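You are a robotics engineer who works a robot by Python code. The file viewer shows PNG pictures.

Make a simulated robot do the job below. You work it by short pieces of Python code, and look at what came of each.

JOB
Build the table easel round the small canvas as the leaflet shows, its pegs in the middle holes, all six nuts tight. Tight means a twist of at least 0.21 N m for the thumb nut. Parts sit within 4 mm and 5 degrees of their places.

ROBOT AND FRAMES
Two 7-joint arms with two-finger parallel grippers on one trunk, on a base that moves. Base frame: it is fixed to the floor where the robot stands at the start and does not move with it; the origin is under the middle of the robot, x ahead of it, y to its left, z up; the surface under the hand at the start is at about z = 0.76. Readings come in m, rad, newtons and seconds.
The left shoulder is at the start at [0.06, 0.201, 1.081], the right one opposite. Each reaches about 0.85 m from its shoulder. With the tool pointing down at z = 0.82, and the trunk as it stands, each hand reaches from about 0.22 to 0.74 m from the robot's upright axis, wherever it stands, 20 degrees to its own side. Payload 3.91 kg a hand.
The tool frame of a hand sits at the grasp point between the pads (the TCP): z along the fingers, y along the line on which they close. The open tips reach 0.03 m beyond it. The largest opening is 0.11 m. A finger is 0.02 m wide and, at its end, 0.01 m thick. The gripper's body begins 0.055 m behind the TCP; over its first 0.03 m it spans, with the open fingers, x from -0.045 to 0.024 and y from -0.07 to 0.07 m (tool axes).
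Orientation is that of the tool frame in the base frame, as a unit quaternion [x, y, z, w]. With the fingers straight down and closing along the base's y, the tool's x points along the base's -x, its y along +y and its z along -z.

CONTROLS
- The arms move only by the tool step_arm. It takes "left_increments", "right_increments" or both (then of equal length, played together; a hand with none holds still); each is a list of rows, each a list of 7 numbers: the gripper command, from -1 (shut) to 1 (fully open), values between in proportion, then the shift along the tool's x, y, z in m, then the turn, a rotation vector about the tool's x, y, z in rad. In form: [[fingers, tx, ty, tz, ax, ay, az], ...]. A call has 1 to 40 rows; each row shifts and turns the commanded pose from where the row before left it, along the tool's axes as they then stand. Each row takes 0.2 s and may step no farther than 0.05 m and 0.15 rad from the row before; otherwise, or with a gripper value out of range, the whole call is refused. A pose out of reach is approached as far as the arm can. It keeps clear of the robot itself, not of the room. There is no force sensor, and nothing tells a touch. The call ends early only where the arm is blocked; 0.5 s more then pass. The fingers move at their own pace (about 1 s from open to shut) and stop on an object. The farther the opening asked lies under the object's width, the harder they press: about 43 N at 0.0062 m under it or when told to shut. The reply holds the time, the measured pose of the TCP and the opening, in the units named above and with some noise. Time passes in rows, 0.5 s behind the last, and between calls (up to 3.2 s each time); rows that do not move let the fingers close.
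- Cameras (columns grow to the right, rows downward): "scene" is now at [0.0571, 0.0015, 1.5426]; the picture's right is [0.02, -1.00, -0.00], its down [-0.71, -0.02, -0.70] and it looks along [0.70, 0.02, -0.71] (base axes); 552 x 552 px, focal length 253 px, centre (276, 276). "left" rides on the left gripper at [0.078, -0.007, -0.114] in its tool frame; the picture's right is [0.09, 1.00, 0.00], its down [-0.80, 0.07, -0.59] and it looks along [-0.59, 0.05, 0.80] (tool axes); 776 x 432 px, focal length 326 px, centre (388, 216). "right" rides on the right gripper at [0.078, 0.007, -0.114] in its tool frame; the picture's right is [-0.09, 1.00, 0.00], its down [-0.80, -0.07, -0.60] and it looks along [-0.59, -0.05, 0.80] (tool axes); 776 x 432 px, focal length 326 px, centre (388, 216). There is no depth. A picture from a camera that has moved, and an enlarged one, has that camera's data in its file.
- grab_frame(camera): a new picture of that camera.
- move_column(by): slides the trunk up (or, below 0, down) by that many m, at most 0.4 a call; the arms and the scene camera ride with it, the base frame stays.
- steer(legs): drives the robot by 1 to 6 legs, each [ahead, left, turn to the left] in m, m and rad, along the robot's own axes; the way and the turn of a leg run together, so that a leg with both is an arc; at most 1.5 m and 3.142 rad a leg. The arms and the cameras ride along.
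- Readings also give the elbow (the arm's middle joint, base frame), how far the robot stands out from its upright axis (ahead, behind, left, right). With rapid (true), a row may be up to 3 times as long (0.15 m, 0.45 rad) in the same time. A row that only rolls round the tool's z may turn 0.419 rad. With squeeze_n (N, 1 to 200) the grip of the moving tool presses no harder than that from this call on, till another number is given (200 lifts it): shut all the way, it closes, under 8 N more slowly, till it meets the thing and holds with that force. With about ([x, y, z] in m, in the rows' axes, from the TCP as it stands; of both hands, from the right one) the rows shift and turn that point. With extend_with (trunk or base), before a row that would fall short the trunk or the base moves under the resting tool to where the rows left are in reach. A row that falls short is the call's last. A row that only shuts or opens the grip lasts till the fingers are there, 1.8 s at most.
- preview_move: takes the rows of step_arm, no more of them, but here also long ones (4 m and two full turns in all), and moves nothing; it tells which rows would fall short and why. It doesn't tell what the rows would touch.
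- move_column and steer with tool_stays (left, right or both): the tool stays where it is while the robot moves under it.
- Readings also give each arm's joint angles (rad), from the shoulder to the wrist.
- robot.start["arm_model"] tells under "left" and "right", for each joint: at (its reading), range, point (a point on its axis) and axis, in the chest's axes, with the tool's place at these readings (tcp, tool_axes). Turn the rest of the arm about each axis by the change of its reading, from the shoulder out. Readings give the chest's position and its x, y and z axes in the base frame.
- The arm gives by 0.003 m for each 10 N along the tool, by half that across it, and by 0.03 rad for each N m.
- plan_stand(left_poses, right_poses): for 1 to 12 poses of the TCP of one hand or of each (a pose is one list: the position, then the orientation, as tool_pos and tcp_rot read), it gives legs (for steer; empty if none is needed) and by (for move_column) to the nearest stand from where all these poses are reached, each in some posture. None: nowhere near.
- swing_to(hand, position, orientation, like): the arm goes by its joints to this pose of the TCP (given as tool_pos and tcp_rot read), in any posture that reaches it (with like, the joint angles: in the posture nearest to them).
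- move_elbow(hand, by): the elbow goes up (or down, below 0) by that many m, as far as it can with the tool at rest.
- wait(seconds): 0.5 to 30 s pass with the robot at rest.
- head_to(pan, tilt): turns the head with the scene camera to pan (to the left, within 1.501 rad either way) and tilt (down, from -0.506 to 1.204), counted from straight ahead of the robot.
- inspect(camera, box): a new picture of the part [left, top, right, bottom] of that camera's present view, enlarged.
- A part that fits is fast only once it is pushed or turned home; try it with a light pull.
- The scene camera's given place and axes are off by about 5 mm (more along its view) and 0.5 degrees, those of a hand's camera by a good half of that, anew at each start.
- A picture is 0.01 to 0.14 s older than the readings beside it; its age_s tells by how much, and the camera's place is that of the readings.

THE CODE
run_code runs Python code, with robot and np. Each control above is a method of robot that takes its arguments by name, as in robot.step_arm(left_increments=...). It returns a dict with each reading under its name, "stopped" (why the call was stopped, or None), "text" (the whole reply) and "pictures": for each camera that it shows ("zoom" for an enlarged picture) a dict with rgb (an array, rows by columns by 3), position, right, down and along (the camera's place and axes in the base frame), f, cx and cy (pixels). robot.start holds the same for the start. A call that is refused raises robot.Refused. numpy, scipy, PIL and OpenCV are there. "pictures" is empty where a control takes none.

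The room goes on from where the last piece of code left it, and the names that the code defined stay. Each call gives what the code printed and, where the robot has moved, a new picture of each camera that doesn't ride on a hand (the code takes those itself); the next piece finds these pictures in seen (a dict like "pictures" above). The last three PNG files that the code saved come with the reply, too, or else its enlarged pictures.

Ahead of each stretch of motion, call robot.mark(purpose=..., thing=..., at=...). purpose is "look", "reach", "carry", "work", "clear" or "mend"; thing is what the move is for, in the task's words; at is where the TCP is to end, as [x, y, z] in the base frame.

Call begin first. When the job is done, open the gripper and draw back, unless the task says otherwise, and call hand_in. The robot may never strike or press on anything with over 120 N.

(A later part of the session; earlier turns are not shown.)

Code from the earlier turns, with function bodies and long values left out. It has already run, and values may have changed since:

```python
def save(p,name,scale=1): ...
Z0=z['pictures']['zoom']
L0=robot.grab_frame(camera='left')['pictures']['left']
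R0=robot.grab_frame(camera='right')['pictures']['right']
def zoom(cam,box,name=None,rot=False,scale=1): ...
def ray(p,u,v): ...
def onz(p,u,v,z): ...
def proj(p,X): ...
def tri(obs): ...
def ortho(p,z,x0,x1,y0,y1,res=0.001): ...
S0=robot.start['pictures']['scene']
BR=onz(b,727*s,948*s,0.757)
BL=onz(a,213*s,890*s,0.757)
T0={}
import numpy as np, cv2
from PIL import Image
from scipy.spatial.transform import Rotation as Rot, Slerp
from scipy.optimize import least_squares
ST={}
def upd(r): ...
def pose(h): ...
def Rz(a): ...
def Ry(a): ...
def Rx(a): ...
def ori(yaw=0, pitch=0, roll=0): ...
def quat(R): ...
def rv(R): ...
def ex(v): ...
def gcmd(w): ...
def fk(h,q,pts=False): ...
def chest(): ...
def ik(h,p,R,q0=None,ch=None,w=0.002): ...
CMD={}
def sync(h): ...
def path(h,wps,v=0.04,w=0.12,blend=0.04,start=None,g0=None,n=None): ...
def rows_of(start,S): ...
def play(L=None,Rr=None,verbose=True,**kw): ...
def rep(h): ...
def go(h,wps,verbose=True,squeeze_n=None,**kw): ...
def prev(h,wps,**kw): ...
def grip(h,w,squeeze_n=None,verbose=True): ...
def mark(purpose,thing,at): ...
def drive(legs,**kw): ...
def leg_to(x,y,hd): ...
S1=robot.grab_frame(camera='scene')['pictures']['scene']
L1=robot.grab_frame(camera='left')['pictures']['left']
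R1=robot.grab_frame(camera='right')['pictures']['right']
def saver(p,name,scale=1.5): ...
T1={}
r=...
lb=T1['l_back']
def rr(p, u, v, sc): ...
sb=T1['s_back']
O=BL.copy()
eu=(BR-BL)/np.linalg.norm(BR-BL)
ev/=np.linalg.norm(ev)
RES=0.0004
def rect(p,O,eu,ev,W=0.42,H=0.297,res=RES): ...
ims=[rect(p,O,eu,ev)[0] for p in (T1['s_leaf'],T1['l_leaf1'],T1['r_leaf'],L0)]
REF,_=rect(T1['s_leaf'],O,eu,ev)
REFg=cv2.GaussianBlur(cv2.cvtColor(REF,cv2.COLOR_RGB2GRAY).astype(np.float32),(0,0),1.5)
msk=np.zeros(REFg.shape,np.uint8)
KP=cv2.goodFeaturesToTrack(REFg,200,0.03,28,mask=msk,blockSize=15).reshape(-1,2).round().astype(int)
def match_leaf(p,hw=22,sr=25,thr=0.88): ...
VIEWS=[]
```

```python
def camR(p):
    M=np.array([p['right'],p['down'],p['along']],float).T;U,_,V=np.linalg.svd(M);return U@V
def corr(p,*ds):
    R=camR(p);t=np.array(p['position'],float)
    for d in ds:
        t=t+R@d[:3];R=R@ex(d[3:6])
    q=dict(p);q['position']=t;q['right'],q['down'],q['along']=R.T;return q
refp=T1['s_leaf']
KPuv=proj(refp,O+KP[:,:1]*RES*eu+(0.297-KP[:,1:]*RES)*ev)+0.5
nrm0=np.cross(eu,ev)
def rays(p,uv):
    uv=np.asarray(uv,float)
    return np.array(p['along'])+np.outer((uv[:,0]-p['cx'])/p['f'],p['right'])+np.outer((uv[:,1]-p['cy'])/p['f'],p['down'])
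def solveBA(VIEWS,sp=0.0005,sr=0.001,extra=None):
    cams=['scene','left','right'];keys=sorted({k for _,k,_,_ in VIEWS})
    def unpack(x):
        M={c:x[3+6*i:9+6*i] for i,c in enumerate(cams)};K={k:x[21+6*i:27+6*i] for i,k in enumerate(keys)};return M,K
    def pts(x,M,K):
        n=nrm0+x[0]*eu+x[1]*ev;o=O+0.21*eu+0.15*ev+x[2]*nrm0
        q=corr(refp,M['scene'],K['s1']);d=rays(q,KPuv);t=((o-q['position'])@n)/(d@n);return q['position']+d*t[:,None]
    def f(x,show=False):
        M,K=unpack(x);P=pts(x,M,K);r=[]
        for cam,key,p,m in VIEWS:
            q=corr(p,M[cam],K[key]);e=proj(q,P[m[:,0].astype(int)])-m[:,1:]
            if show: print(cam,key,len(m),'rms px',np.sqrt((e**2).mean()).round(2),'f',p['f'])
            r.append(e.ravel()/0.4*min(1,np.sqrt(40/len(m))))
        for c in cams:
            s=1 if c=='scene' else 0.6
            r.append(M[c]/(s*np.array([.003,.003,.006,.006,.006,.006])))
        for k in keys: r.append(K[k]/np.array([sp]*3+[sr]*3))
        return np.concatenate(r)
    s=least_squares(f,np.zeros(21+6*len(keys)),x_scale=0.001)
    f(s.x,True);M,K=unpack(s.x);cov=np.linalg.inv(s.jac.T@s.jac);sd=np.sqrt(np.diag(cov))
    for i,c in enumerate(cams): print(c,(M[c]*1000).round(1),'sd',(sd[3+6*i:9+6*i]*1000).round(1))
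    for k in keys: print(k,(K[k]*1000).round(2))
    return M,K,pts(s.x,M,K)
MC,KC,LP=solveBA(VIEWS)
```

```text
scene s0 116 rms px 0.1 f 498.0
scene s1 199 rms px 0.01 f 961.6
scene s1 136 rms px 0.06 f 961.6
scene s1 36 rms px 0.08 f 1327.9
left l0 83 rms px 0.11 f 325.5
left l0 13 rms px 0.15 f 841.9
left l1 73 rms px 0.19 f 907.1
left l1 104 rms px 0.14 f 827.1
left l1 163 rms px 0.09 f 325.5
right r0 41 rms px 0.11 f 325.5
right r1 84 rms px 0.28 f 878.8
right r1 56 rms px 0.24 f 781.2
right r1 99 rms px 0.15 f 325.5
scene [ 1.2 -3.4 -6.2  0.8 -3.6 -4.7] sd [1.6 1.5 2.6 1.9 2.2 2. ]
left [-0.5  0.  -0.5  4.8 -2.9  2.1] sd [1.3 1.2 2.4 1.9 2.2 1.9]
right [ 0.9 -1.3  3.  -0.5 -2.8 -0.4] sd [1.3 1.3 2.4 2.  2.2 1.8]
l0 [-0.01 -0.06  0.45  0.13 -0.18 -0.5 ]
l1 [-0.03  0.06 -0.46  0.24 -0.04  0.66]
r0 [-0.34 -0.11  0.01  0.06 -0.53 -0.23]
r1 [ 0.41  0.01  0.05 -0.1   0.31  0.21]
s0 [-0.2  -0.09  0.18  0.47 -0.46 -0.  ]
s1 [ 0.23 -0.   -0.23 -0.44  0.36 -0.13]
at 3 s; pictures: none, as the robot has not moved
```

```python
def C(p,cam): return corr(p,MC[cam])
sr1=C(T1['s_right'],'scene'); rm0=C(T0['r_mid'],'right'); r21=C(T1['r_right2'],'right'); sl1=C(T1['s_left'],'scene'); lp0=C(T0['l_post'],'left'); sr0=C(T0['s_right'],'scene')
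def A_(p,u,v,sc): return (p,u/sc,v/sc)
def B_(p,u,v,sc): return (p,*rr(p,u,v,sc))
pt={}
pt['footR_near_TL']=tri([A_(sr1,636,740,2),B_(rm0,762,265,1.5)])
pt['footR_near_TR']=tri([A_(sr1,713,749,2),B_(rm0,844,266,1.5)])
pt['footR_near_BL']=tri([A_(sr1,620,754,2),B_(rm0,762,288,1.5)])
pt['footR_near_BR']=tri([A_(sr1,695,765,2),B_(rm0,837,289,1.5)])
pt['footR_stud_base']=tri([A_(sr1,663,689,2),B_(rm0,803,220,1.5)])
pt['footR_stud_top']=tri([A_(sr1,683,664,2),B_(rm0,812,183,1.5)])
pt['footR_mort']=tri([A_(sr1,616,473,2),B_(rm0,778,53,1.5),B_(r21,1019,690,1.8)])
pt['nut1']=tri([A_(sr1,446,1025,2),B_(rm0,540,550,1.5)])
pt['nut2']=tri([A_(sr1,667,844,2),B_(rm0,794,356,1.5)])
pt['nut4']=tri([A_(sr1,820,147,2),B_(r21,1263,156,1.8)])
pt['shelf_near_TL']=tri([A_(sr1,243,920,2),B_(rm0,334,472,1.5)])
pt['shelf_near_TR']=tri([A_(sr1,361,929,2),B_(rm0,461,469,1.5)])
pt['shelf_near_BL']=tri([A_(sr1,238,936,2),B_(rm0,343,492,1.5)])
pt['shelf_far_TL']=tri([A_(sr1,192,394,2),B_(r21,338,630,1.8)])
pt['shelf_far_TR']=tri([A_(sr1,286,401,2),B_(r21,489,626,1.8)])
pt['shelf_hole_near']=tri([A_(sr1,312,871,2),B_(rm0,412,417,1.5)])
pt['shelf_hole_far']=tri([A_(sr1,256,438,2),B_(r21,438,694,1.8)])
pt['shelf_mort']=tri([A_(sr1,245,632,2),B_(rm0,389,212,1.5)])
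pt['post_stud_tip']=tri([A_(sr1,510,945,2),B_(rm0,624,467,1.5)])
pt['post_stud_base']=tri([A_(sr1,499,870,2),B_(rm0,623,398,1.5)])
for k,v in pt.items(): print(k,v)
for n,(u,v,z) in dict(fL_near_L=(289,660,.776),fL_near_R=(377,670,.776),fL_far_L=(578,101,.776),stud1=(362,603,.776),stud2=(590,151,.776),mort=(483,359,.776),rail_hole=(484,837,.766),rail_L=(415,903,.766),rail_R=(497,912,.766),rail_side=(652,380,.766),wall1=(50,990,.755),wall2=(560,5,.755)).items():
    print(n,onz(sl1,u/1.8,v/1.8,z))
for n,(u,v,z) in dict(stud_far=(578,293,.776),seam1=(867,97,.755),seam2=(1103,720,.755)).items(): print(n,onz(sr1,u/2,v/2,z))
```

```text
footR_near_TL (array([ 0.5499, -0.283 ,  0.7907]), [0.0014, 0.0014])
footR_near_TR (array([ 0.5506, -0.32  ,  0.7826]), [0.0007, 0.0007])
footR_near_BL (array([ 0.5546, -0.2878,  0.7626]), [0.0006, 0.0006])
footR_near_BR (array([ 0.5522, -0.3218,  0.7598]), [0.0, 0.0])
footR_stud_base (array([ 0.5773, -0.3082,  0.7804]), [0.0002, 0.0002])
footR_stud_top (array([ 0.5776, -0.3071,  0.8077]), [0.0003, 0.0003])
footR_mort (array([ 0.6812, -0.3192,  0.7813]), [0.0006, 0.0009, 0.0007])
nut1 (array([ 0.4431, -0.1798,  0.7744]), [0.0001, 0.0001])
nut2 (array([ 0.5134, -0.2908,  0.775 ]), [0.0004, 0.0004])
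nut4 (array([ 0.8926, -0.5042,  0.7726]), [0.0002, 0.0002])
shelf_near_TL (array([ 0.478 , -0.1034,  0.7786]), [0.0003, 0.0003])
shelf_near_TR (array([ 0.4758, -0.1518,  0.7777]), [0.0003, 0.0003])
shelf_near_BL (array([ 0.4761, -0.1041,  0.7628]), [0.0001, 0.0001])
shelf_far_TL (array([ 0.7212, -0.1184,  0.7767]), [0.0003, 0.0003])
shelf_far_TR (array([ 0.7167, -0.1647,  0.7801]), [0.0003, 0.0003])
shelf_hole_near (array([ 0.4955, -0.1338,  0.7848]), [0.0001, 0.0001])
shelf_hole_far (array([ 0.6958, -0.1458,  0.7803]), [0.0001, 0.0001])
shelf_mort (array([ 0.5964, -0.1229,  0.7832]), [0.0003, 0.0003])
post_stud_tip (array([ 0.4738, -0.2149,  0.7702]), [0.0001, 0.0001])
post_stud_base (array([ 0.5026, -0.2179,  0.7707]), [0.0, 0.0])
fL_near_L [0.6288 0.5253 0.776 ]
fL_near_R [0.626 0.492 0.776]
fL_far_L [0.8862 0.4919 0.776 ]
stud1 [0.6514 0.5063 0.776 ]
stud2 [0.8594 0.4791 0.776 ]
mort [0.7558 0.4935 0.776 ]
rail_hole [0.5716 0.4388 0.766 ]
rail_L [0.5487 0.4556 0.766 ]
rail_R [0.5466 0.4266 0.766 ]
rail_side [0.7543 0.4272 0.766 ]
wall1 [0.5206 0.5743 0.755 ]
wall2 [0.9581 0.526  0.755 ]
stud_far [ 0.7882 -0.334   0.776 ]
seam1 [ 0.9451 -0.56    0.755 ]
seam2 [ 0.5795 -0.5188  0.755 ]
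at 3 s; pictures: none, as the robot has not moved
```

```python
mark('reach','the two easel feet',[0.68,-0.319,0.90])
SL=path('left',[((0.745,0.33,1.15),ori(-25),gcmd(0.09))],v=0.03)
SR=path('right',[((0.675,-0.318,0.90),ori(-6.7),gcmd(0.065))],v=0.04)
r=play(SL,SR)
print(r['pictures'].keys())
L2=robot.grab_frame(camera='left')['pictures']['left']; R2=robot.grab_frame(camera='right')['pictures']['right']
saver(L2,'a.png',1.8);saver(R2,'b.png',1.5)
```

```text
left pos [0.7436 0.33   1.1516] err mm [-1.4  0.   1.6] rot err deg [ 0.06 -0.25 -0.07] gap 0.09 q [-0.1   0.59 -0.01  1.2  -0.35  1.4  -0.28] elb [0.434 0.38  1.412] t 6.5
right pos [ 0.6743 -0.3176  0.9005] err mm [-0.7  0.4  0.5] rot err deg [-0.24 -0.1   0.16] gap 0.0649 q [ 0.42  0.76 -0.07  1.51 -0.39  0.74 -0.08] elb [ 0.465 -0.276  1.339] t 6.5
dict_keys([])
at 6 s; pictures: scene, a.png, b.png
```

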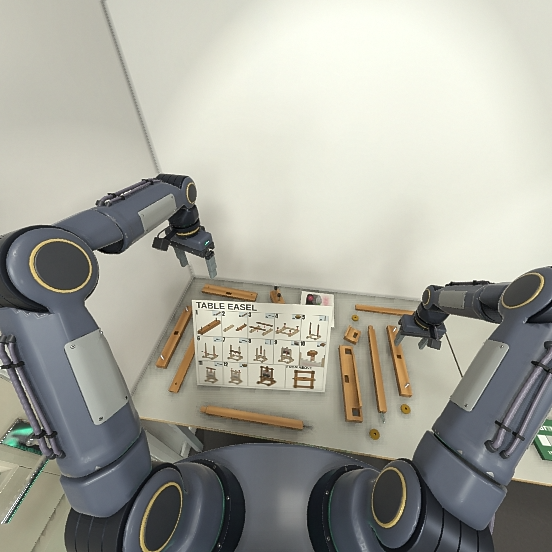

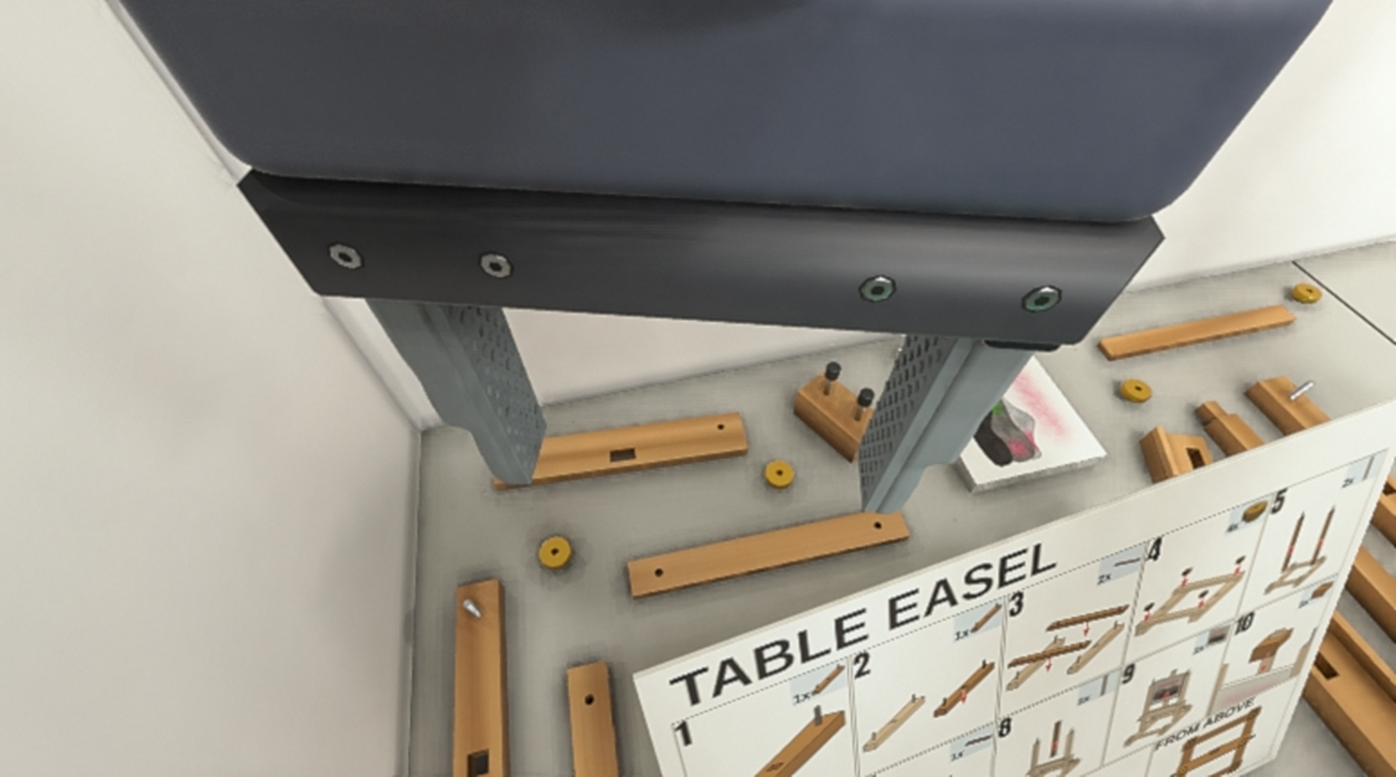

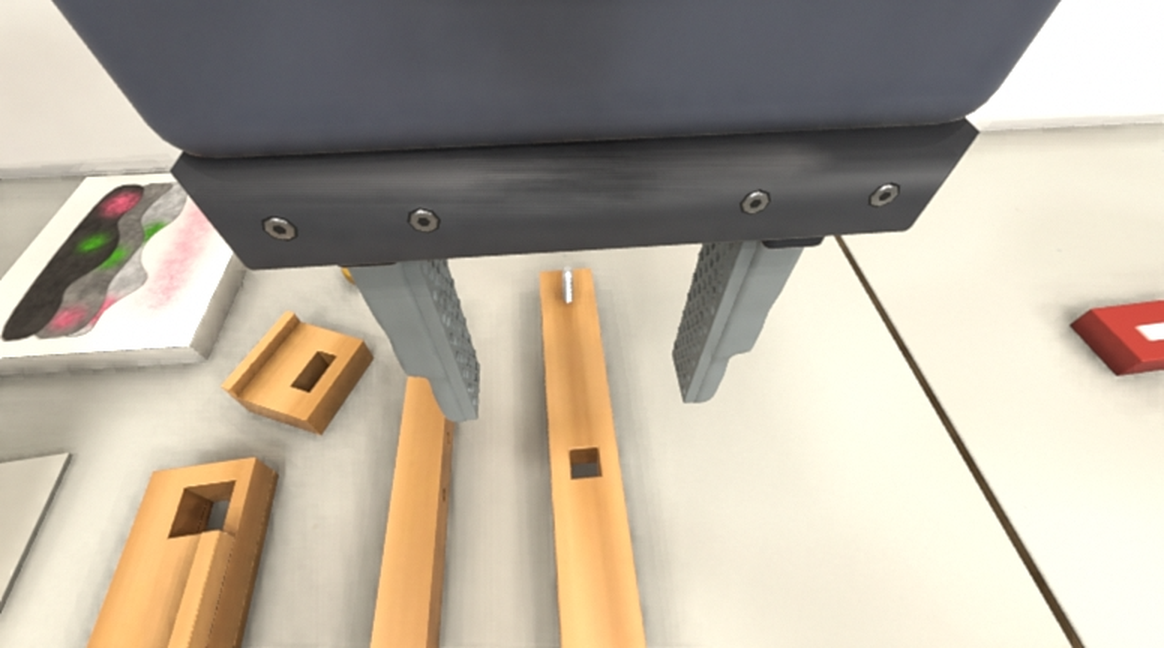

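```python
T2={}
T2['l_a']=zoom('left',[330,60,560,210],'a.png',rot=True,scale=1.8)
T2['l_b']=zoom('left',[130,130,360,260],'b.png',rot=True,scale=1.8)
T2['l_leaf']=zoom('left',[40,0,420,160])
T2['l_c']=zoom('left',[20,150,220,300])
T2['r_mid']=zoom('right',[290,90,490,270])
T2['r_can']=zoom('right',[520,130,776,330],'c.png',rot=True,scale=1.8)
S2=robot.grab_frame(camera='scene')['pictures']['scene']
T2['s_back']=zoom('scene',[190,255,340,325])
T2['s_right']=zoom('scene',[330,290,450,410])
for cam,key,p in [('left','l2',T2['l_leaf']),('left','l2',L2),('scene','s2',T2['s_back']),('scene','s2',zoom('scene',[190,295,335,395]))]:
    m=match_leaf(p); print(cam,key,len(m))
    if len(m)>=8: VIEWS.append((cam,key,p,m))
MC,KC,LP=solveBA(VIEWS)
```

```text
left l2 114
left l2 113
scene s2 133
scene s2 196
scene s0 116 rms px 0.1 f 498.0
scene s1 199 rms px 0.01 f 961.6
scene s1 136 rms px 0.06 f 961.6
scene s1 36 rms px 0.08 f 1327.9
left l0 83 rms px 0.11 f 325.5
left l0 13 rms px 0.15 f 841.9
left l1 73 rms px 0.19 f 907.1
left l1 104 rms px 0.14 f 827.1
left l1 163 rms px 0.09 f 325.5
right r0 41 rms px 0.12 f 325.5
right r1 84 rms px 0.28 f 878.8
right r1 56 rms px 0.24 f 781.2
right r1 99 rms px 0.15 f 325.5
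left l2 114 rms px 0.14 f 664.7
left l2 113 rms px 0.11 f 325.5
scene s2 133 rms px 0.12 f 929.5
scene s2 196 rms px 0.12 f 961.6
scene [ 0.  -3.  -5.9  1.4 -1.8 -6.8] sd [1.4 1.4 2.5 1.7 1.8 1.6]
left [-0.2  0.2 -0.1  4.6 -5.1 -0.3] sd [1.1 1.2 2.  1.6 1.7 1.6]
right [ 1.1 -1.1  2.9 -1.8 -4.7 -2. ] sd [1.1 1.2 2.  1.6 1.7 1.6]
l0 [-0.03 -0.1   0.57  0.12 -0.18 -0.12]
l1 [ 0.01 -0.29 -0.31 -0.24  0.28  1.17]
l2 [-0.    0.41 -0.27  0.48 -0.5  -1.07]
r0 [-0.43 -0.09 -0.02 -0.02 -0.65 -0.24]
r1 [ 0.52 -0.    0.07 -0.12  0.29  0.09]
s0 [-0.18 -0.14  0.16  0.62 -0.44  0.03]
s1 [ 0.21  0.01 -0.18 -0.35  0.18 -0.07]
s2 [-0.02  0.05 -0.02 -0.24  0.21 -0.14]
at 6 s; pictures: a.png, b.png, c.png
```

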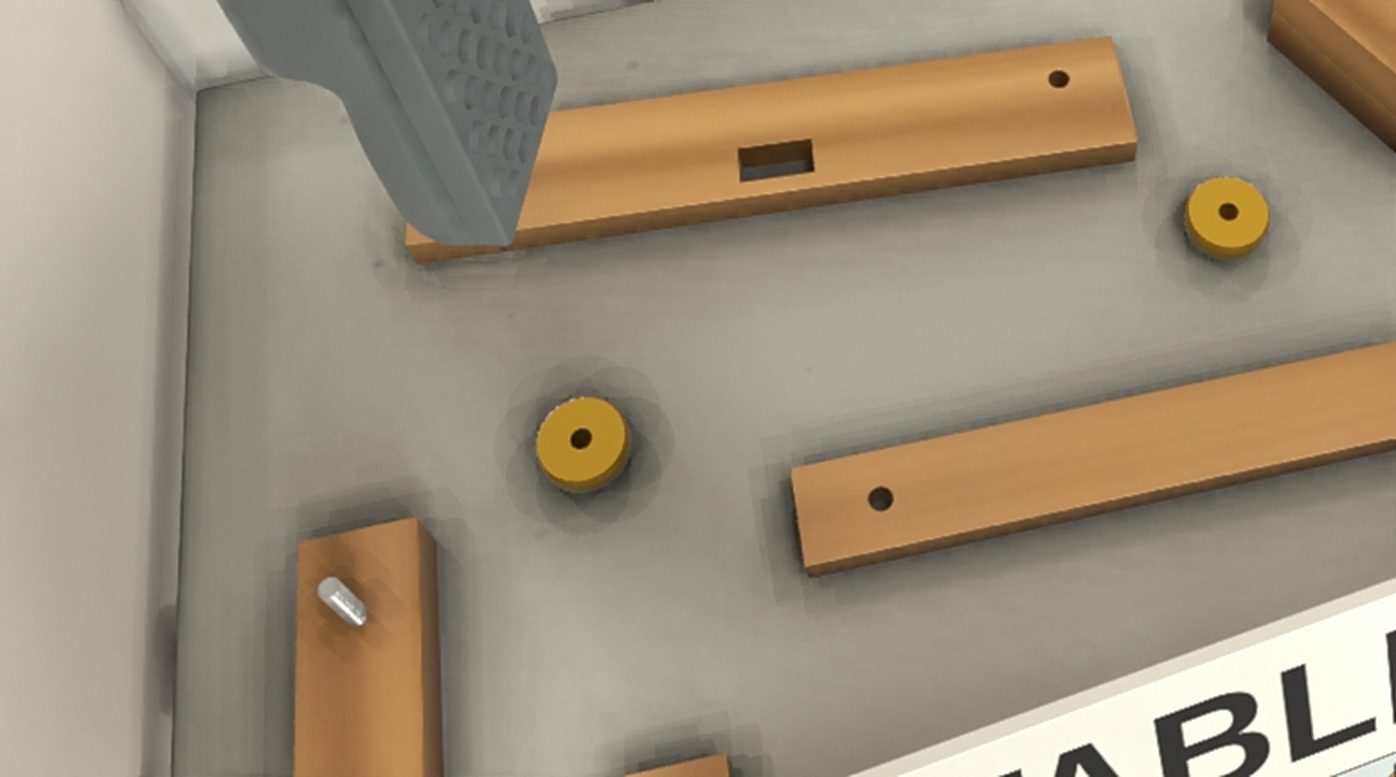

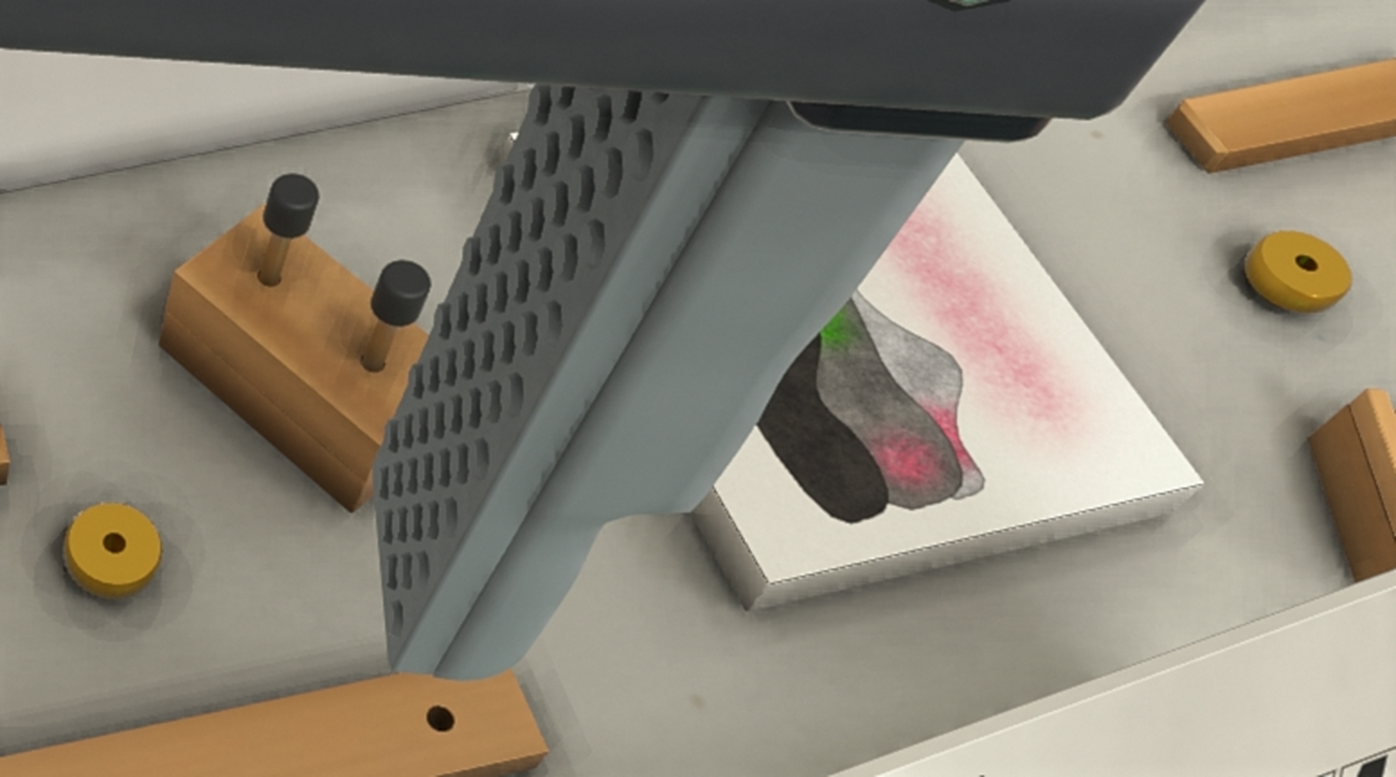

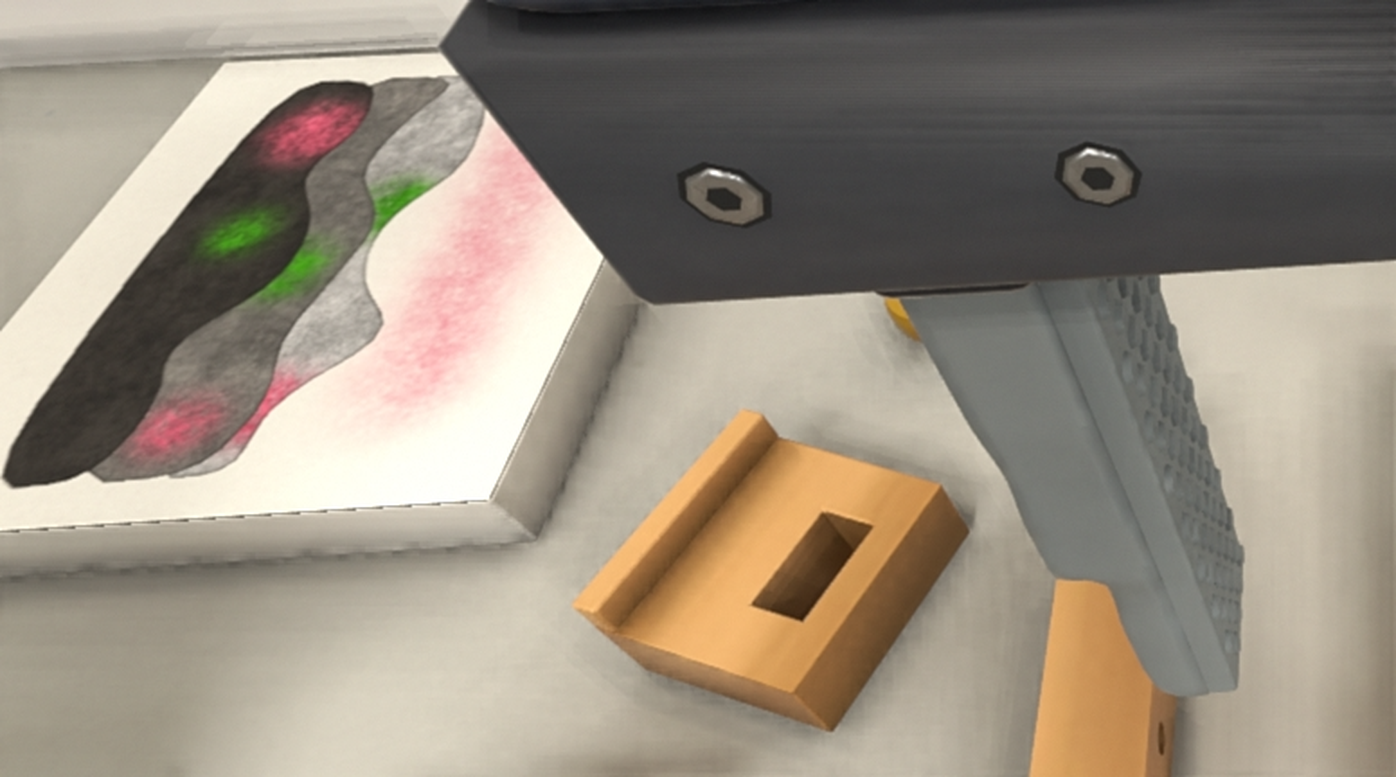

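```python
la=C(T2['l_a'],'left');lb2=C(T2['l_b'],'left');rc=C(T2['r_can'],'right');lb=C(T1['l_back'],'left');r21=C(T1['r_right2'],'right');sr1=C(T1['s_right'],'scene');sl1=C(T1['s_left'],'scene');sb=C(T1['s_back'],'scene')
L2c=C(L2,'left');R2c=C(R2,'right')
pt={}
pt['can_nearR_top']=tri([B_(lb2,1203,483,1.8),B_(rc,491,500,1.8),B_(r21,291,427,1.8)])
pt['can_nearR_bot']=tri([B_(lb2,1168,514,1.8),B_(rc,536,541,1.8),B_(r21,288,453,1.8)])
pt['can_farL_top']=tri([B_(rc,224,63,1.8),B_(lb,1212,351,1.8)])
pt['bar_hR']=tri([B_(la,1058,78,1.8),B_(lb,639,366,1.8)])
pt['bar_sq']=tri([B_(la,776,160,1.8),B_(lb,381,342,1.8)])
pt['bar_nearR_top']=tri([B_(la,1136,142,1.8),B_(lb,674,434,1.8)])
pt['bar_nearR_bot']=tri([B_(la,1135,160,1.8),B_(lb,673,455,1.8)])
pt['nutA']=tri([B_(la,581,438,1.8),B_(lb,123,480,1.8)])
pt['nutB']=tri([B_(la,1228,211,1.8),B_(lb,712,516,1.8),B_(lb2,114,543,1.8)])
pt['peg1_top']=tri([B_(lb2,294,189,1.8),B_(lb,936,293,1.8)])
pt['peg2_top']=tri([B_(lb2,405,276,1.8),B_(lb,978,379,1.8)])
pt['peg1_base']=tri([B_(lb2,269,277,1.8),B_(lb,923,371,1.8)])
pt['peg2_base']=tri([B_(lb2,373,363,1.8),B_(lb,963,455,1.8)])
pt['nut3']=tri([B_(lb2,1305,262,1.8),B_(r21,527,293,1.8)])
pt['fL_stud2_base']=tri([B_(la,357,616,1.8),A_(sl1,590,151,1.8)])
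pt['fL_far_L']=tri([B_(la,299,541,1.8),A_(sl1,578,101,1.8)])
pt['clamp_lip1']=tri([B_(rc,574,604,1.8),B_(r21,399,510,1.8)])
pt['clamp_lip2']=tri([B_(rc,741,410,1.8),B_(r21,457,384,1.8)])
pt['clamp_c1']=tri([B_(rc,794,692,1.8),B_(r21,535,571,1.8)])
pt['clamp_c2']=tri([B_(rc,941,485,1.8),B_(r21,588,446,1.8)])
pt['clamp_c1b']=tri([B_(rc,833,731,1.8),B_(r21,529,600,1.8)])
pt['clamp_hole']=tri([B_(rc,813,566,1.8),B_(r21,523,492,1.8)])
pt['fR_mort']=tri([A_(sr1,616,473,2),B_(R2c,585,463,1.5),B_(r21,1019,690,1.8)])
pt['fR_stud_far']=tri([A_(sr1,578,293,2),B_(R2c,568,299,1.5)])
for k,v in pt.items(): print(k,v)
zc=pt['can_nearR_top'][0][2]
print('can nearL',onz(lb2,*rr(lb2,770,583,1.8),zc),'farR',onz(lb2,*rr(lb2,959,155,1.8),zc),onz(sb,1055/2,568/2,zc),'farL',onz(sb,813/2,542/2,zc))
print('rail2 holes',onz(la,*rr(la,880,498,1.8),.771),onz(lb2,*rr(lb2,440,718,1.8),.771))
print('rail1 far hole',onz(L2c,*rr(L2c,589,699,1.8),.771),'near',onz(sl1,484/1.8,837/1.8,.771))
print('table corner',onz(la,*rr(la,198,91,1.8),.76),onz(la,*rr(la,172,770,1.8),.76),onz(lb2,*rr(lb2,0,192,1.8),.76),onz(lb2,*rr(lb2,530,90,1.8),.76))
# wall corner line
for p,(u,v),(u2,v2) in ((C(S0,'scene'),(104,5),(165,195)),(C(S2,'scene'),(104,5),(192,274))): print(onz(p,u2,v2,0.76))
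print(onz(L2c,*rr(L2c,421,425,1.8),0.76))
print('leaflet TL',tri([B_(L2c,633,674,1.8),A_(sl1,634,45,1.8)]))
```

```text
can_nearR_top (array([ 0.7989, -0.1117,  0.7746]), [0.0004, 0.0002, 0.0003])
can_nearR_bot (array([ 0.7991, -0.1109,  0.7572]), [0.0008, 0.0003, 0.0005])
can_farL_top (array([0.9821, 0.0063, 0.7751]), [0.0003, 0.0003])
bar_hR (array([0.9592, 0.2248, 0.7706]), [0.0001, 0.0001])
bar_sq (array([0.9614, 0.3255, 0.7713]), [0.0004, 0.0004])
bar_nearR_top (array([0.9271, 0.2089, 0.7704]), [0.0009, 0.0009])
bar_nearR_bot (array([0.926 , 0.2089, 0.7592]), [0.0005, 0.0005])
nutA (array([0.8896, 0.4072, 0.7698]), [0.0003, 0.0003])
nutB (array([0.8908, 0.1917, 0.7724]), [0.0002, 0.0004, 0.0003])
peg1_top (array([0.9442, 0.1199, 0.8396]), [0.0001, 0.0001])
peg2_top (array([0.9068, 0.1064, 0.8404]), [0.0002, 0.0002])
peg1_base (array([0.9442, 0.1193, 0.7974]), [0.0001, 0.0001])
peg2_base (array([0.9067, 0.1056, 0.798 ]), [0.0005, 0.0005])
nut3 (array([ 0.8522, -0.204 ,  0.7711]), [0.0003, 0.0003])
fL_stud2_base (array([0.8557, 0.4755, 0.7804]), [0.0002, 0.0002])
fL_far_L (array([0.8826, 0.4883, 0.7801]), [0.0002, 0.0002])
clamp_lip1 (array([ 0.7588, -0.1432,  0.785 ]), [0.0009, 0.0009])
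clamp_lip2 (array([ 0.8044, -0.1691,  0.7862]), [0.0001, 0.0001])
clamp_c1 (array([ 0.7363, -0.1845,  0.7764]), [0.0004, 0.0004])
clamp_c2 (array([ 0.7811, -0.2109,  0.7778]), [0.0001, 0.0001])
clamp_c1b (array([ 0.7354, -0.1848,  0.7584]), [0.0, 0.0])
clamp_hole (array([ 0.7648, -0.1856,  0.7781]), [0.0001, 0.0001])
fR_mort (array([ 0.6826, -0.3213,  0.7811]), [0.0005, 0.0002, 0.0005])
fR_stud_far (array([ 0.7856, -0.3326,  0.7814]), [0.0003, 0.0003])
can nearL [0.8149 0.0258 0.7746] farR [ 0.9236 -0.1266  0.7746] [ 0.9673 -0.1301  0.7746] farL [0.9825 0.0068 0.7746]
rail2 holes [0.8403 0.3282 0.771 ] [0.8128 0.1313 0.771 ]
rail1 far hole [0.767  0.4072 0.771 ] near [0.5695 0.4352 0.771 ]
table corner [1.0648 0.5085 0.76  ] [0.8395 0.5337 0.76  ] [1.0277 0.1678 0.76  ] [ 1.006  -0.0212  0.76  ]
[1.5475 0.7574 0.76  ]
[1.0874 0.5225 0.76  ]
[1.0729 0.5088 0.76  ]
leaflet TL (array([0.7203, 0.3638, 1.0212]), [0.0005, 0.0005])
at 6 s; pictures: none, as the robot has not moved
```

```python
RD={'l0':(robot.start['left_tool_pos'],robot.start['left_tcp_rot'],L0),'r0':(robot.start['right_tool_pos'],robot.start['right_tcp_rot'],R0),
'l1':([0.6295,0.1826,1.1566],[0,1,0,-0.001],L1),'r1':([0.595,-0.0902,1.0996],[0.001,1,0,-0.002],R1),
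'l2':(ST['left_tool_pos'],ST['left_tcp_rot'],L2),'r2':(ST['right_tool_pos'],ST['right_tcp_rot'],R2)}
for k,(p,q,pic) in RD.items():
    R=Rot.from_quat(q).as_matrix();print(k,R.T@(pic['position']-np.array(p)),(R.T@camR(pic)).T.ravel())
print(ST['left_tool_pos'],ST['left_tcp_rot'],type(ST['left_tool_pos']))
print('seam',onz(R2c,*rr(R2c,838,238,1.5),.7585),onz(R2c,*rr(R2c,1080,645,1.5),.7585),onz(sr1,867/2,97/2,.7585),onz(sr1,1103/2,720/2,.7585))
a=zoom('right',[290,130,490,240],'a.png',rot=True,scale=1.8); T2['r_fing']=a
b=zoom('right',[160,240,620,340],'b.png',rot=True,scale=1.8); T2['r_scr']=b
c=zoom('left',[160,200,620,340],'c.png',rot=True,scale=1.8); T2['l_scr']=c
```

```text
l0 [ 0.0778 -0.0064 -0.1159] [ 0.0874  0.9962  0.0009 -0.801   0.0708 -0.5944 -0.5922  0.0513  0.8042]
r0 [ 0.0769  0.0069 -0.1118] [-0.0856  0.9963 -0.0021 -0.8004 -0.07   -0.5954 -0.5933 -0.0493  0.8035]
l1 [ 0.0772 -0.0073 -0.1151] [ 0.088   0.9961  0.     -0.802   0.0709 -0.5931 -0.5908  0.0522  0.8051]
r1 [ 0.0792  0.0056 -0.1137] [-0.0865  0.9963 -0.0001 -0.8005 -0.0696 -0.5953 -0.5931 -0.0514  0.8035]
l2 [ 0.077  -0.0071 -0.1137] [ 0.087   0.9962  0.     -0.8024  0.07   -0.5926 -0.5904  0.0515  0.8055]
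r2 [ 0.0784  0.0067 -0.1139] [-0.0883  0.9961 -0.001  -0.8018 -0.0717 -0.5932 -0.591  -0.0516  0.805 ]
[0.7436, 0.33, 1.1516] [0.217, 0.976, 0.001, 0.002] <class 'list'>
seam [ 0.8224 -0.5442  0.7585] [ 0.5681 -0.5182  0.7585] [ 0.9443 -0.5597  0.7585] [ 0.5792 -0.5184  0.7585]
at 6 s; pictures: a.png, b.png, c.png
```

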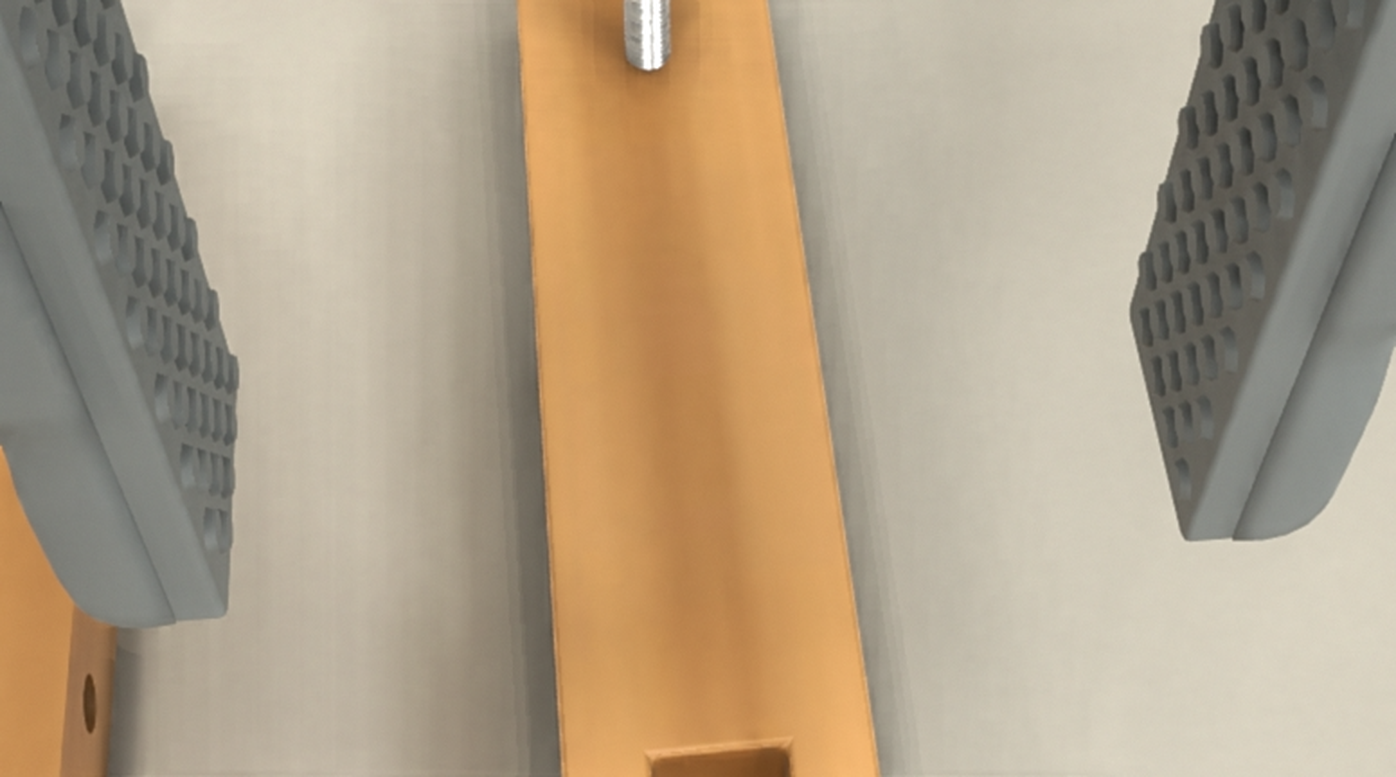

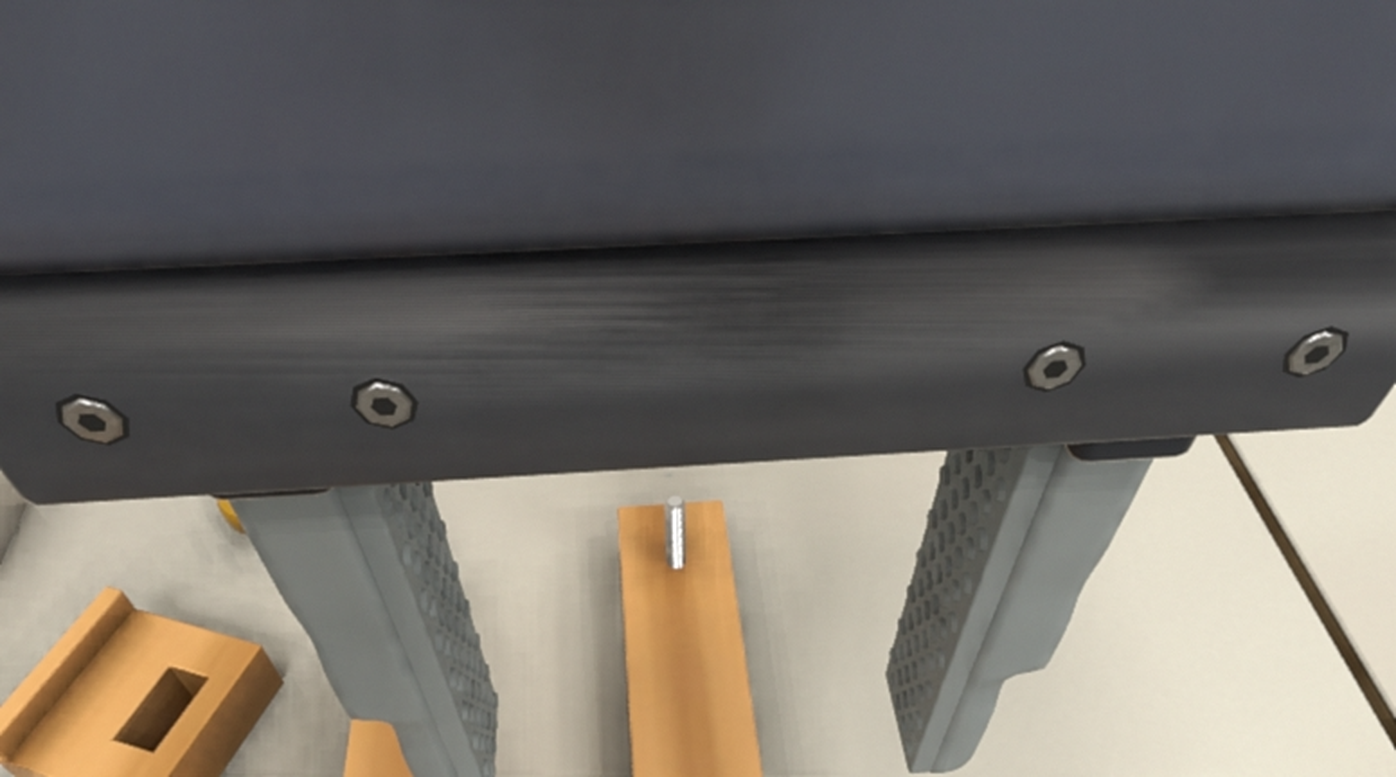

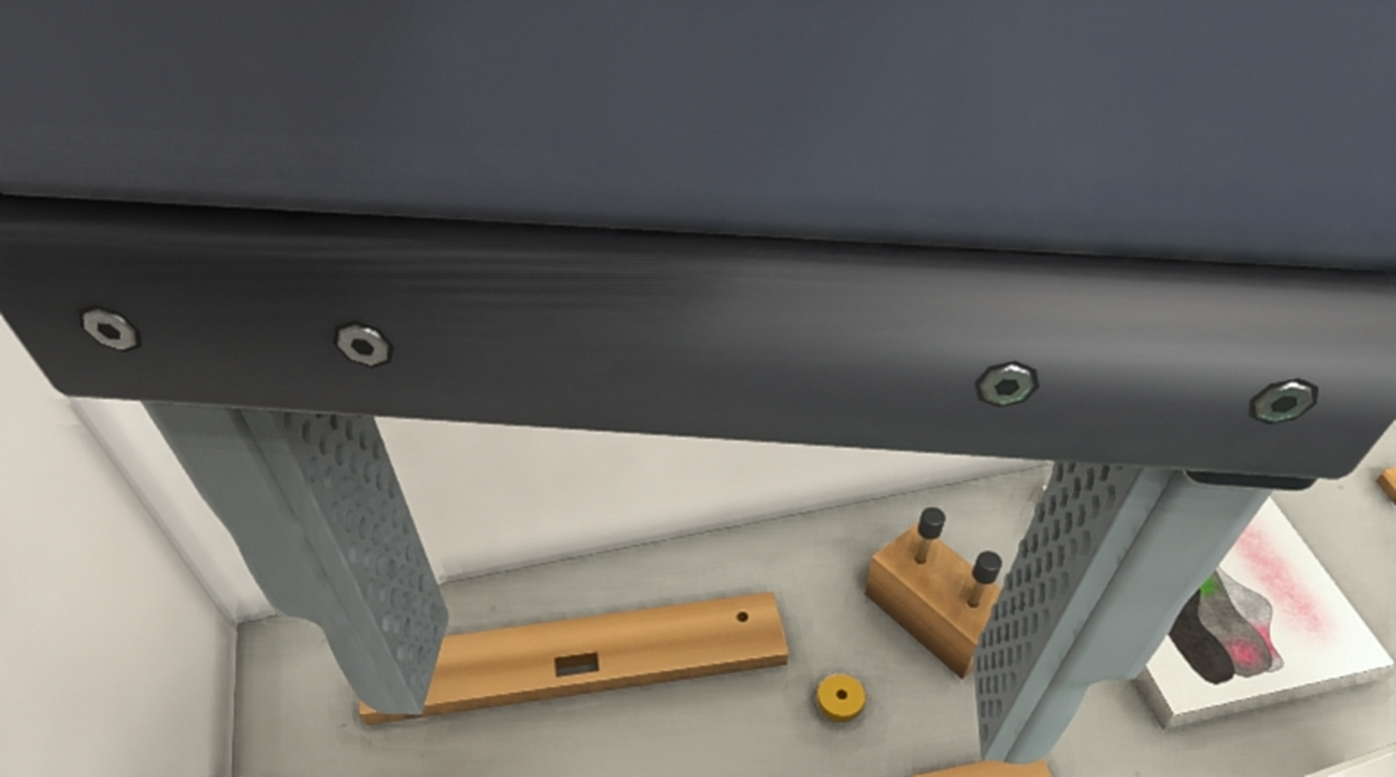

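```python
def nominal(h):
    s=-1 if h=='left' else 1; a=np.radians(36.42)
    R=np.array([[0,1,0],[-np.cos(a),0,-np.sin(a)],[-np.sin(a),0,np.cos(a)]]).T
    return Rz(5*s)@np.array([0.078,0,-0.1143]),Rz(5*s)@R
def toolpose(p,h):
    t,R=nominal(h);Rt=camR(p)@R.T;return np.array(p['position'])-Rt@t,Rt
def intool(p,h,M=None):
    t,R=nominal(h);q=dict(p);q['position']=t;q['right'],q['down'],q['along']=R.T
    return corr(q,(MC if M is None else M)[h])
def ony(p,u,v,y):
    o,d=ray(p,u,v);return o+d*(y-o[1])/d[1]
def onx(p,u,v,x):
    o,d=ray(p,u,v);return o+d*(x-o[0])/d[0]
# gripper marks: (hand,pic,name,side,gap,u,v) in rotated 1.8x pictures
GM=[('right',T2['r_fing'],'tipN',1,0.0649,228,615),('right',T2['r_fing'],'tipN',-1,0.0649,1185,541),
    ('right',T2['r_fing'],'tipF',-1,0.0649,1130,312),('right',T2['r_fing'],'tipF',1,0.0649,238,377),
    ('right',T1['r_right2'],'tipN',-1,0.110,812,565),('right',T1['r_right2'],'tipF',-1,0.110,763,415),
    ('left',T2['l_a'],'tipN',1,0.09,512,246),('left',T2['l_a'],'tipF',1,0.09,558,80),
    ('left',T2['l_b'],'tipN',-1,0.09,390,667),('left',T2['l_b'],'tipF',-1,0.09,373,468),
    ('left',T1['l_back'],'tipN',1,0.11,100,728),('left',T1['l_back'],'tipF',1,0.11,152,563),('left',T1['l_back'],'tipF',-1,0.11,1241,648),
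    ('right',T2['r_scr'],'so',1,None,92,422),('right',T2['r_scr'],'si',1,None,384,405),('right',T2['r_scr'],'si',-1,None,1055,368),('right',T2['r_scr'],'so',-1,None,1317,353),
    ('left',T2['l_scr'],'so',1,None,109,331),('left',T2['l_scr'],'si',1,None,362,346),('left',T2['l_scr'],'si',-1,None,1007,386),('left',T2['l_scr'],'so',-1,None,1284,403)]
for h,p,n,sd,g,u,v in GM:
    q=intool(p,h)
    print(h,n,sd,g,(onz(q,*rr(p,u,v,1.8),0.03) if g else onx(q,*rr(p,u,v,1.8),0.024))*1000)
print(toolpose(L2,'left'),toolpose(R2,'right')[0],CMD['right'][0])
```

```text
right tipN 1 0.0649 [ 6.9236 33.7339 30.    ]
right tipN -1 0.0649 [  7.     -31.8773  30.    ]
right tipF -1 0.0649 [-11.9116 -31.8033  30.    ]
right tipF 1 0.0649 [-11.8846  33.7234  30.    ]
right tipN -1 0.11 [  6.7723 -54.055   30.    ]
right tipF -1 0.11 [-12.1022 -54.0975  30.    ]
left tipN 1 0.09 [ 8.6843 43.9891 30.    ]
left tipF 1 0.09 [-9.9326 44.0392 30.    ]
left tipN -1 0.09 [  8.3635 -45.6009  30.    ]
left tipF -1 0.09 [-10.0019 -45.6332  30.    ]
left tipN 1 0.11 [ 8.5163 53.8916 30.    ]
left tipF 1 0.11 [-10.1572  53.9865  30.    ]
left tipF -1 0.11 [ -9.7491 -55.3442  30.    ]
right so 1 None [ 24.      43.8386 -65.7649]
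right si 1 None [ 24.      24.658  -65.8386]
right si -1 None [ 24.     -21.8244 -65.831 ]
right so -1 None [ 24.     -40.9586 -65.8785]
left so 1 None [ 24.      42.5177 -63.8858]
left si 1 None [ 24.      22.995  -63.9595]
left si -1 None [ 24.     -24.6119 -63.9677]
left so -1 None [ 24.     -44.1833 -63.9883]
(array([0.744 , 0.3295, 1.1509]), array([[-0.9057,  0.4239,  0.0031],
       [ 0.4239,  0.9057,  0.0015],
       [-0.0021,  0.0027, -1.    ]])) [ 0.6736 -0.3176  0.9001] [ 0.675 -0.318  0.9  ]
at 6 s; pictures: none, as the robot has not moved
```

```python
# extra world tie points: name -> list of (cam,key,pic,u,v)
def A2(cam,key,p,u,v,sc): return (cam,key,p,u/sc,v/sc)
def B2(cam,key,p,u,v,sc): return (cam,key,p,*rr(p,u,v,sc))
TIE={
'canR':[B2('left','l2',T2['l_b'],1203,483,1.8),B2('right','r2',T2['r_can'],491,500,1.8),B2('right','r1',T1['r_right2'],291,427,1.8)],
'canF':[B2('right','r2',T2['r_can'],224,63,1.8),B2('left','l1',T1['l_back'],1212,351,1.8),A2('scene','s1',T1['s_back'],813,542,2)],
'barR':[B2('left','l2',T2['l_a'],1058,78,1.8),B2('left','l1',T1['l_back'],639,366,1.8),A2('scene','s1',T1['s_back'],431,567,2)],
'nut3':[B2('left','l2',T2['l_b'],1305,262,1.8),B2('right','r1',T1['r_right2'],527,293,1.8),A2('scene','s0',T0['s_right'],363,214,1.8*0.999)][:2],
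'nut1':[A2('scene','s1',T1['s_right'],446,1025,2),B2('right','r0',T0['r_mid'],540,550,1.5),('left','l0',L0,255/1.5,60/1.5)],
'nut2':[A2('scene','s1',T1['s_right'],667,844,2),B2('right','r0',T0['r_mid'],794,356,1.5),('left','l0',L0,149/1.5,137/1.5)],
'mortR':[A2('scene','s1',T1['s_right'],616,473,2),B2('right','r2',R2,585,463,1.5),B2('right','r1',T1['r_right2'],1019,690,1.8),B2('right','r0',T0['r_mid'],778,53,1.5)],
'clampc':[B2('right','r2',T2['r_can'],941,485,1.8),B2('right','r1',T1['r_right2'],588,446,1.8),A2('scene','s1',T1['s_right'],346,297,2)],
'fLfar':[B2('left','l2',T2['l_a'],299,541,1.8),A2('scene','s1',T1['s_left'],578,101,1.8)],
}
def solveBA2(sp=0.0005,sr=0.001,show=True):
    cams=['scene','left','right'];keys=sorted({k for _,k,_,_ in VIEWS}|{o[1] for v in TIE.values() for o in v});nk=len(keys);tn=list(TIE)
    X0=np.array([tri([(C(o[2],o[0]),o[3],o[4]) for o in TIE[n]])[0] for n in tn])
    def unpack(x):
        M={c:x[3+6*i:9+6*i] for i,c in enumerate(cams)};K={k:x[21+6*i:27+6*i] for i,k in enumerate(keys)}
        return M,K,x[21+6*nk:28+6*nk],X0+x[28+6*nk:].reshape(-1,3)
    def pts(x,M,K):
        n=nrm0+x[0]*eu+x[1]*ev;o=O+0.21*eu+0.15*ev+x[2]*nrm0
        q=corr(refp,M['scene'],K['s1']);d=rays(q,KPuv);t=((o-q['position'])@n)/(d@n);return q['position']+d*t[:,None]
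    def f(x,show=False):
        M,K,G,X=unpack(x);P=pts(x,M,K);r=[]
        for cam,key,p,m in VIEWS:
            q=corr(p,M[cam],K[key]);e=proj(q,P[m[:,0].astype(int)])-m[:,1:]
            r.append(e.ravel()/0.4*min(1,np.sqrt(30/len(m))))
        for n,Xn in zip(tn,X):
            es=[]
            for cam,key,p,u,v in TIE[n]:
                e=proj(corr(p,M[cam],K[key]),Xn)-[u,v];r.append(e/0.8);es.append(e.round(1))
            if show: print(n,Xn,*es)
        es=[]
        for h,p,n,sd,g,u,v in GM:
            if g: Q=[(0.0094+G[0])*(1 if n=='tipN' else -1),sd*(g/2+G[1]),0.03+G[2]]
            else: Q=[0.024+G[3],sd*((0.043+G[4]) if n=='so' else (0.0235+G[5])),-0.065+G[6]]
            e=proj(intool(p,h,M),Q)-rr(p,u,v,1.8);r.append(e/(1.2 if g else 0.8));es.append(e)
        if show: print('grip marks rms',np.sqrt(np.mean(np.square(es))).round(2),G*1000)
        r.append(G/np.array([.002,.0005,.0005,.003,.01,.01,.01]))
        for c in cams:
            s=1 if c=='scene' else 0.6
            r.append(M[c]/(s*np.array([.003,.003,.006,.006,.006,.006])))
        for k in keys: r.append(K[k]/np.array([sp]*3+[sr]*3))
        return np.concatenate(r)
    s=least_squares(f,np.zeros(28+6*nk+3*len(tn)),x_scale=0.001,loss='soft_l1',f_scale=2.5)
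    f(s.x,show);M,K,G,X=unpack(s.x);cov=np.linalg.inv(s.jac.T@s.jac);sd=np.sqrt(np.diag(cov))
    for i,c in enumerate(cams): print(c,(M[c]*1000).round(1),'sd',(sd[3+6*i:9+6*i]*1000).round(1))
    if show:
        for k in keys: print(k,(K[k]*1000).round(2))
    return M,K,pts(s.x,M,K)
MC,KC,LP=solveBA2()
for h,p,n,sd,g,u,v in GM:
    q=intool(p,h)
    if g: print(h,n,sd,g,(onz(q,*rr(p,u,v,1.8),0.03))*1000)
```

```text
canR [ 0.7971 -0.1113  0.7752] [ 0.  -0.1] [0.  0.2] [-0.  -0.3]
canF [0.9803 0.0069 0.7756] [-0.  0.] [-0.  -0.1] [-0.  -0.2]
barR [0.9579 0.226  0.7714] [ 0.  -0.2] [-0.   0.2] [0.1 0.1]
nut3 [ 0.8506 -0.2037  0.7718] [ 0. -0.] [-0.  0.]
nut1 [ 0.4407 -0.1818  0.7733] [-0.2 -0.4] [-0.1 -0.3] [-0.3  0.1]
nut2 [ 0.5114 -0.2937  0.7734] [-0.5  0.4] [-0.2 -0.2] [-0.4  1. ]
mortR [ 0.6806 -0.3221  0.7799] [-0.5  0.3] [ 0. -0.] [ 0. -0.] [-0.4  0.3]
clampc [ 0.7795 -0.2107  0.7774] [ 0. -0.] [0.  0.1] [0.  0.1]
fLfar [0.882  0.4905 0.7792] [ 0.1 -0.1] [ 0.2 -0.1]
grip marks rms 0.49 [ 0.0457  0.5679  0.04   -0.5431  2.3219  1.3676  1.0629]
scene [  0.1  -3.3 -10.6   0.4  -2.4  -5.7] sd [0.8 1.1 1.1 1.5 1.2 0.9]
left [ 0.5  0.1 -3.1  5.6 -4.2  0.5] sd [0.1 0.4 0.9 1.4 0.9 0.8]
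right [-0.2 -2.8  0.1 -0.9 -4.3 -1. ] sd [0.1 0.4 0.9 1.5 0.9 0.8]
l0 [-0.14 -0.61  0.47  0.95 -0.38  0.01]
l1 [-0.03 -0.53 -0.14 -0.58  0.33  1.42]
l2 [-0.15  0.38 -0.19  0.56 -0.52 -0.98]
r0 [-0.34 -0.18 -0.32  0.01 -0.53 -0.17]
r1 [ 1.03  0.67  0.29 -0.44  0.66  0.13]
r2 [ 0.02  0.19 -0.   -0.21  0.02  0.19]
s0 [-0.12 -0.03  0.03  0.16 -0.37  0.04]
s1 [ 0.16 -0.06 -0.12 -0.14  0.16 -0.06]
s2 [-0.03 -0.    0.03 -0.01  0.14 -0.12]
right tipN 1 0.0649 [ 9.4539 33.0752 30.    ]
right tipN -1 0.0649 [  9.5998 -33.1062  30.    ]
right tipF -1 0.0649 [ -9.4637 -33.0375  30.    ]
right tipF 1 0.0649 [-9.5144 33.0521 30.    ]
right tipN -1 0.11 [  9.3936 -55.4621  30.    ]
right tipF -1 0.11 [ -9.6293 -55.5087  30.    ]
left tipN 1 0.09 [ 9.5734 45.4545 30.    ]
left tipF 1 0.09 [-9.3299 45.4964 30.    ]
left tipN -1 0.09 [  9.304  -45.5481  30.    ]
left tipF -1 0.09 [ -9.3305 -45.5766  30.    ]
left tipN 1 0.11 [ 9.3965 55.521  30.    ]
left tipF 1 0.11 [-9.5656 55.607  30.    ]
left tipF -1 0.11 [ -9.0665 -55.4316  30.    ]
at 6 s; pictures: none, as the robot has not moved
```

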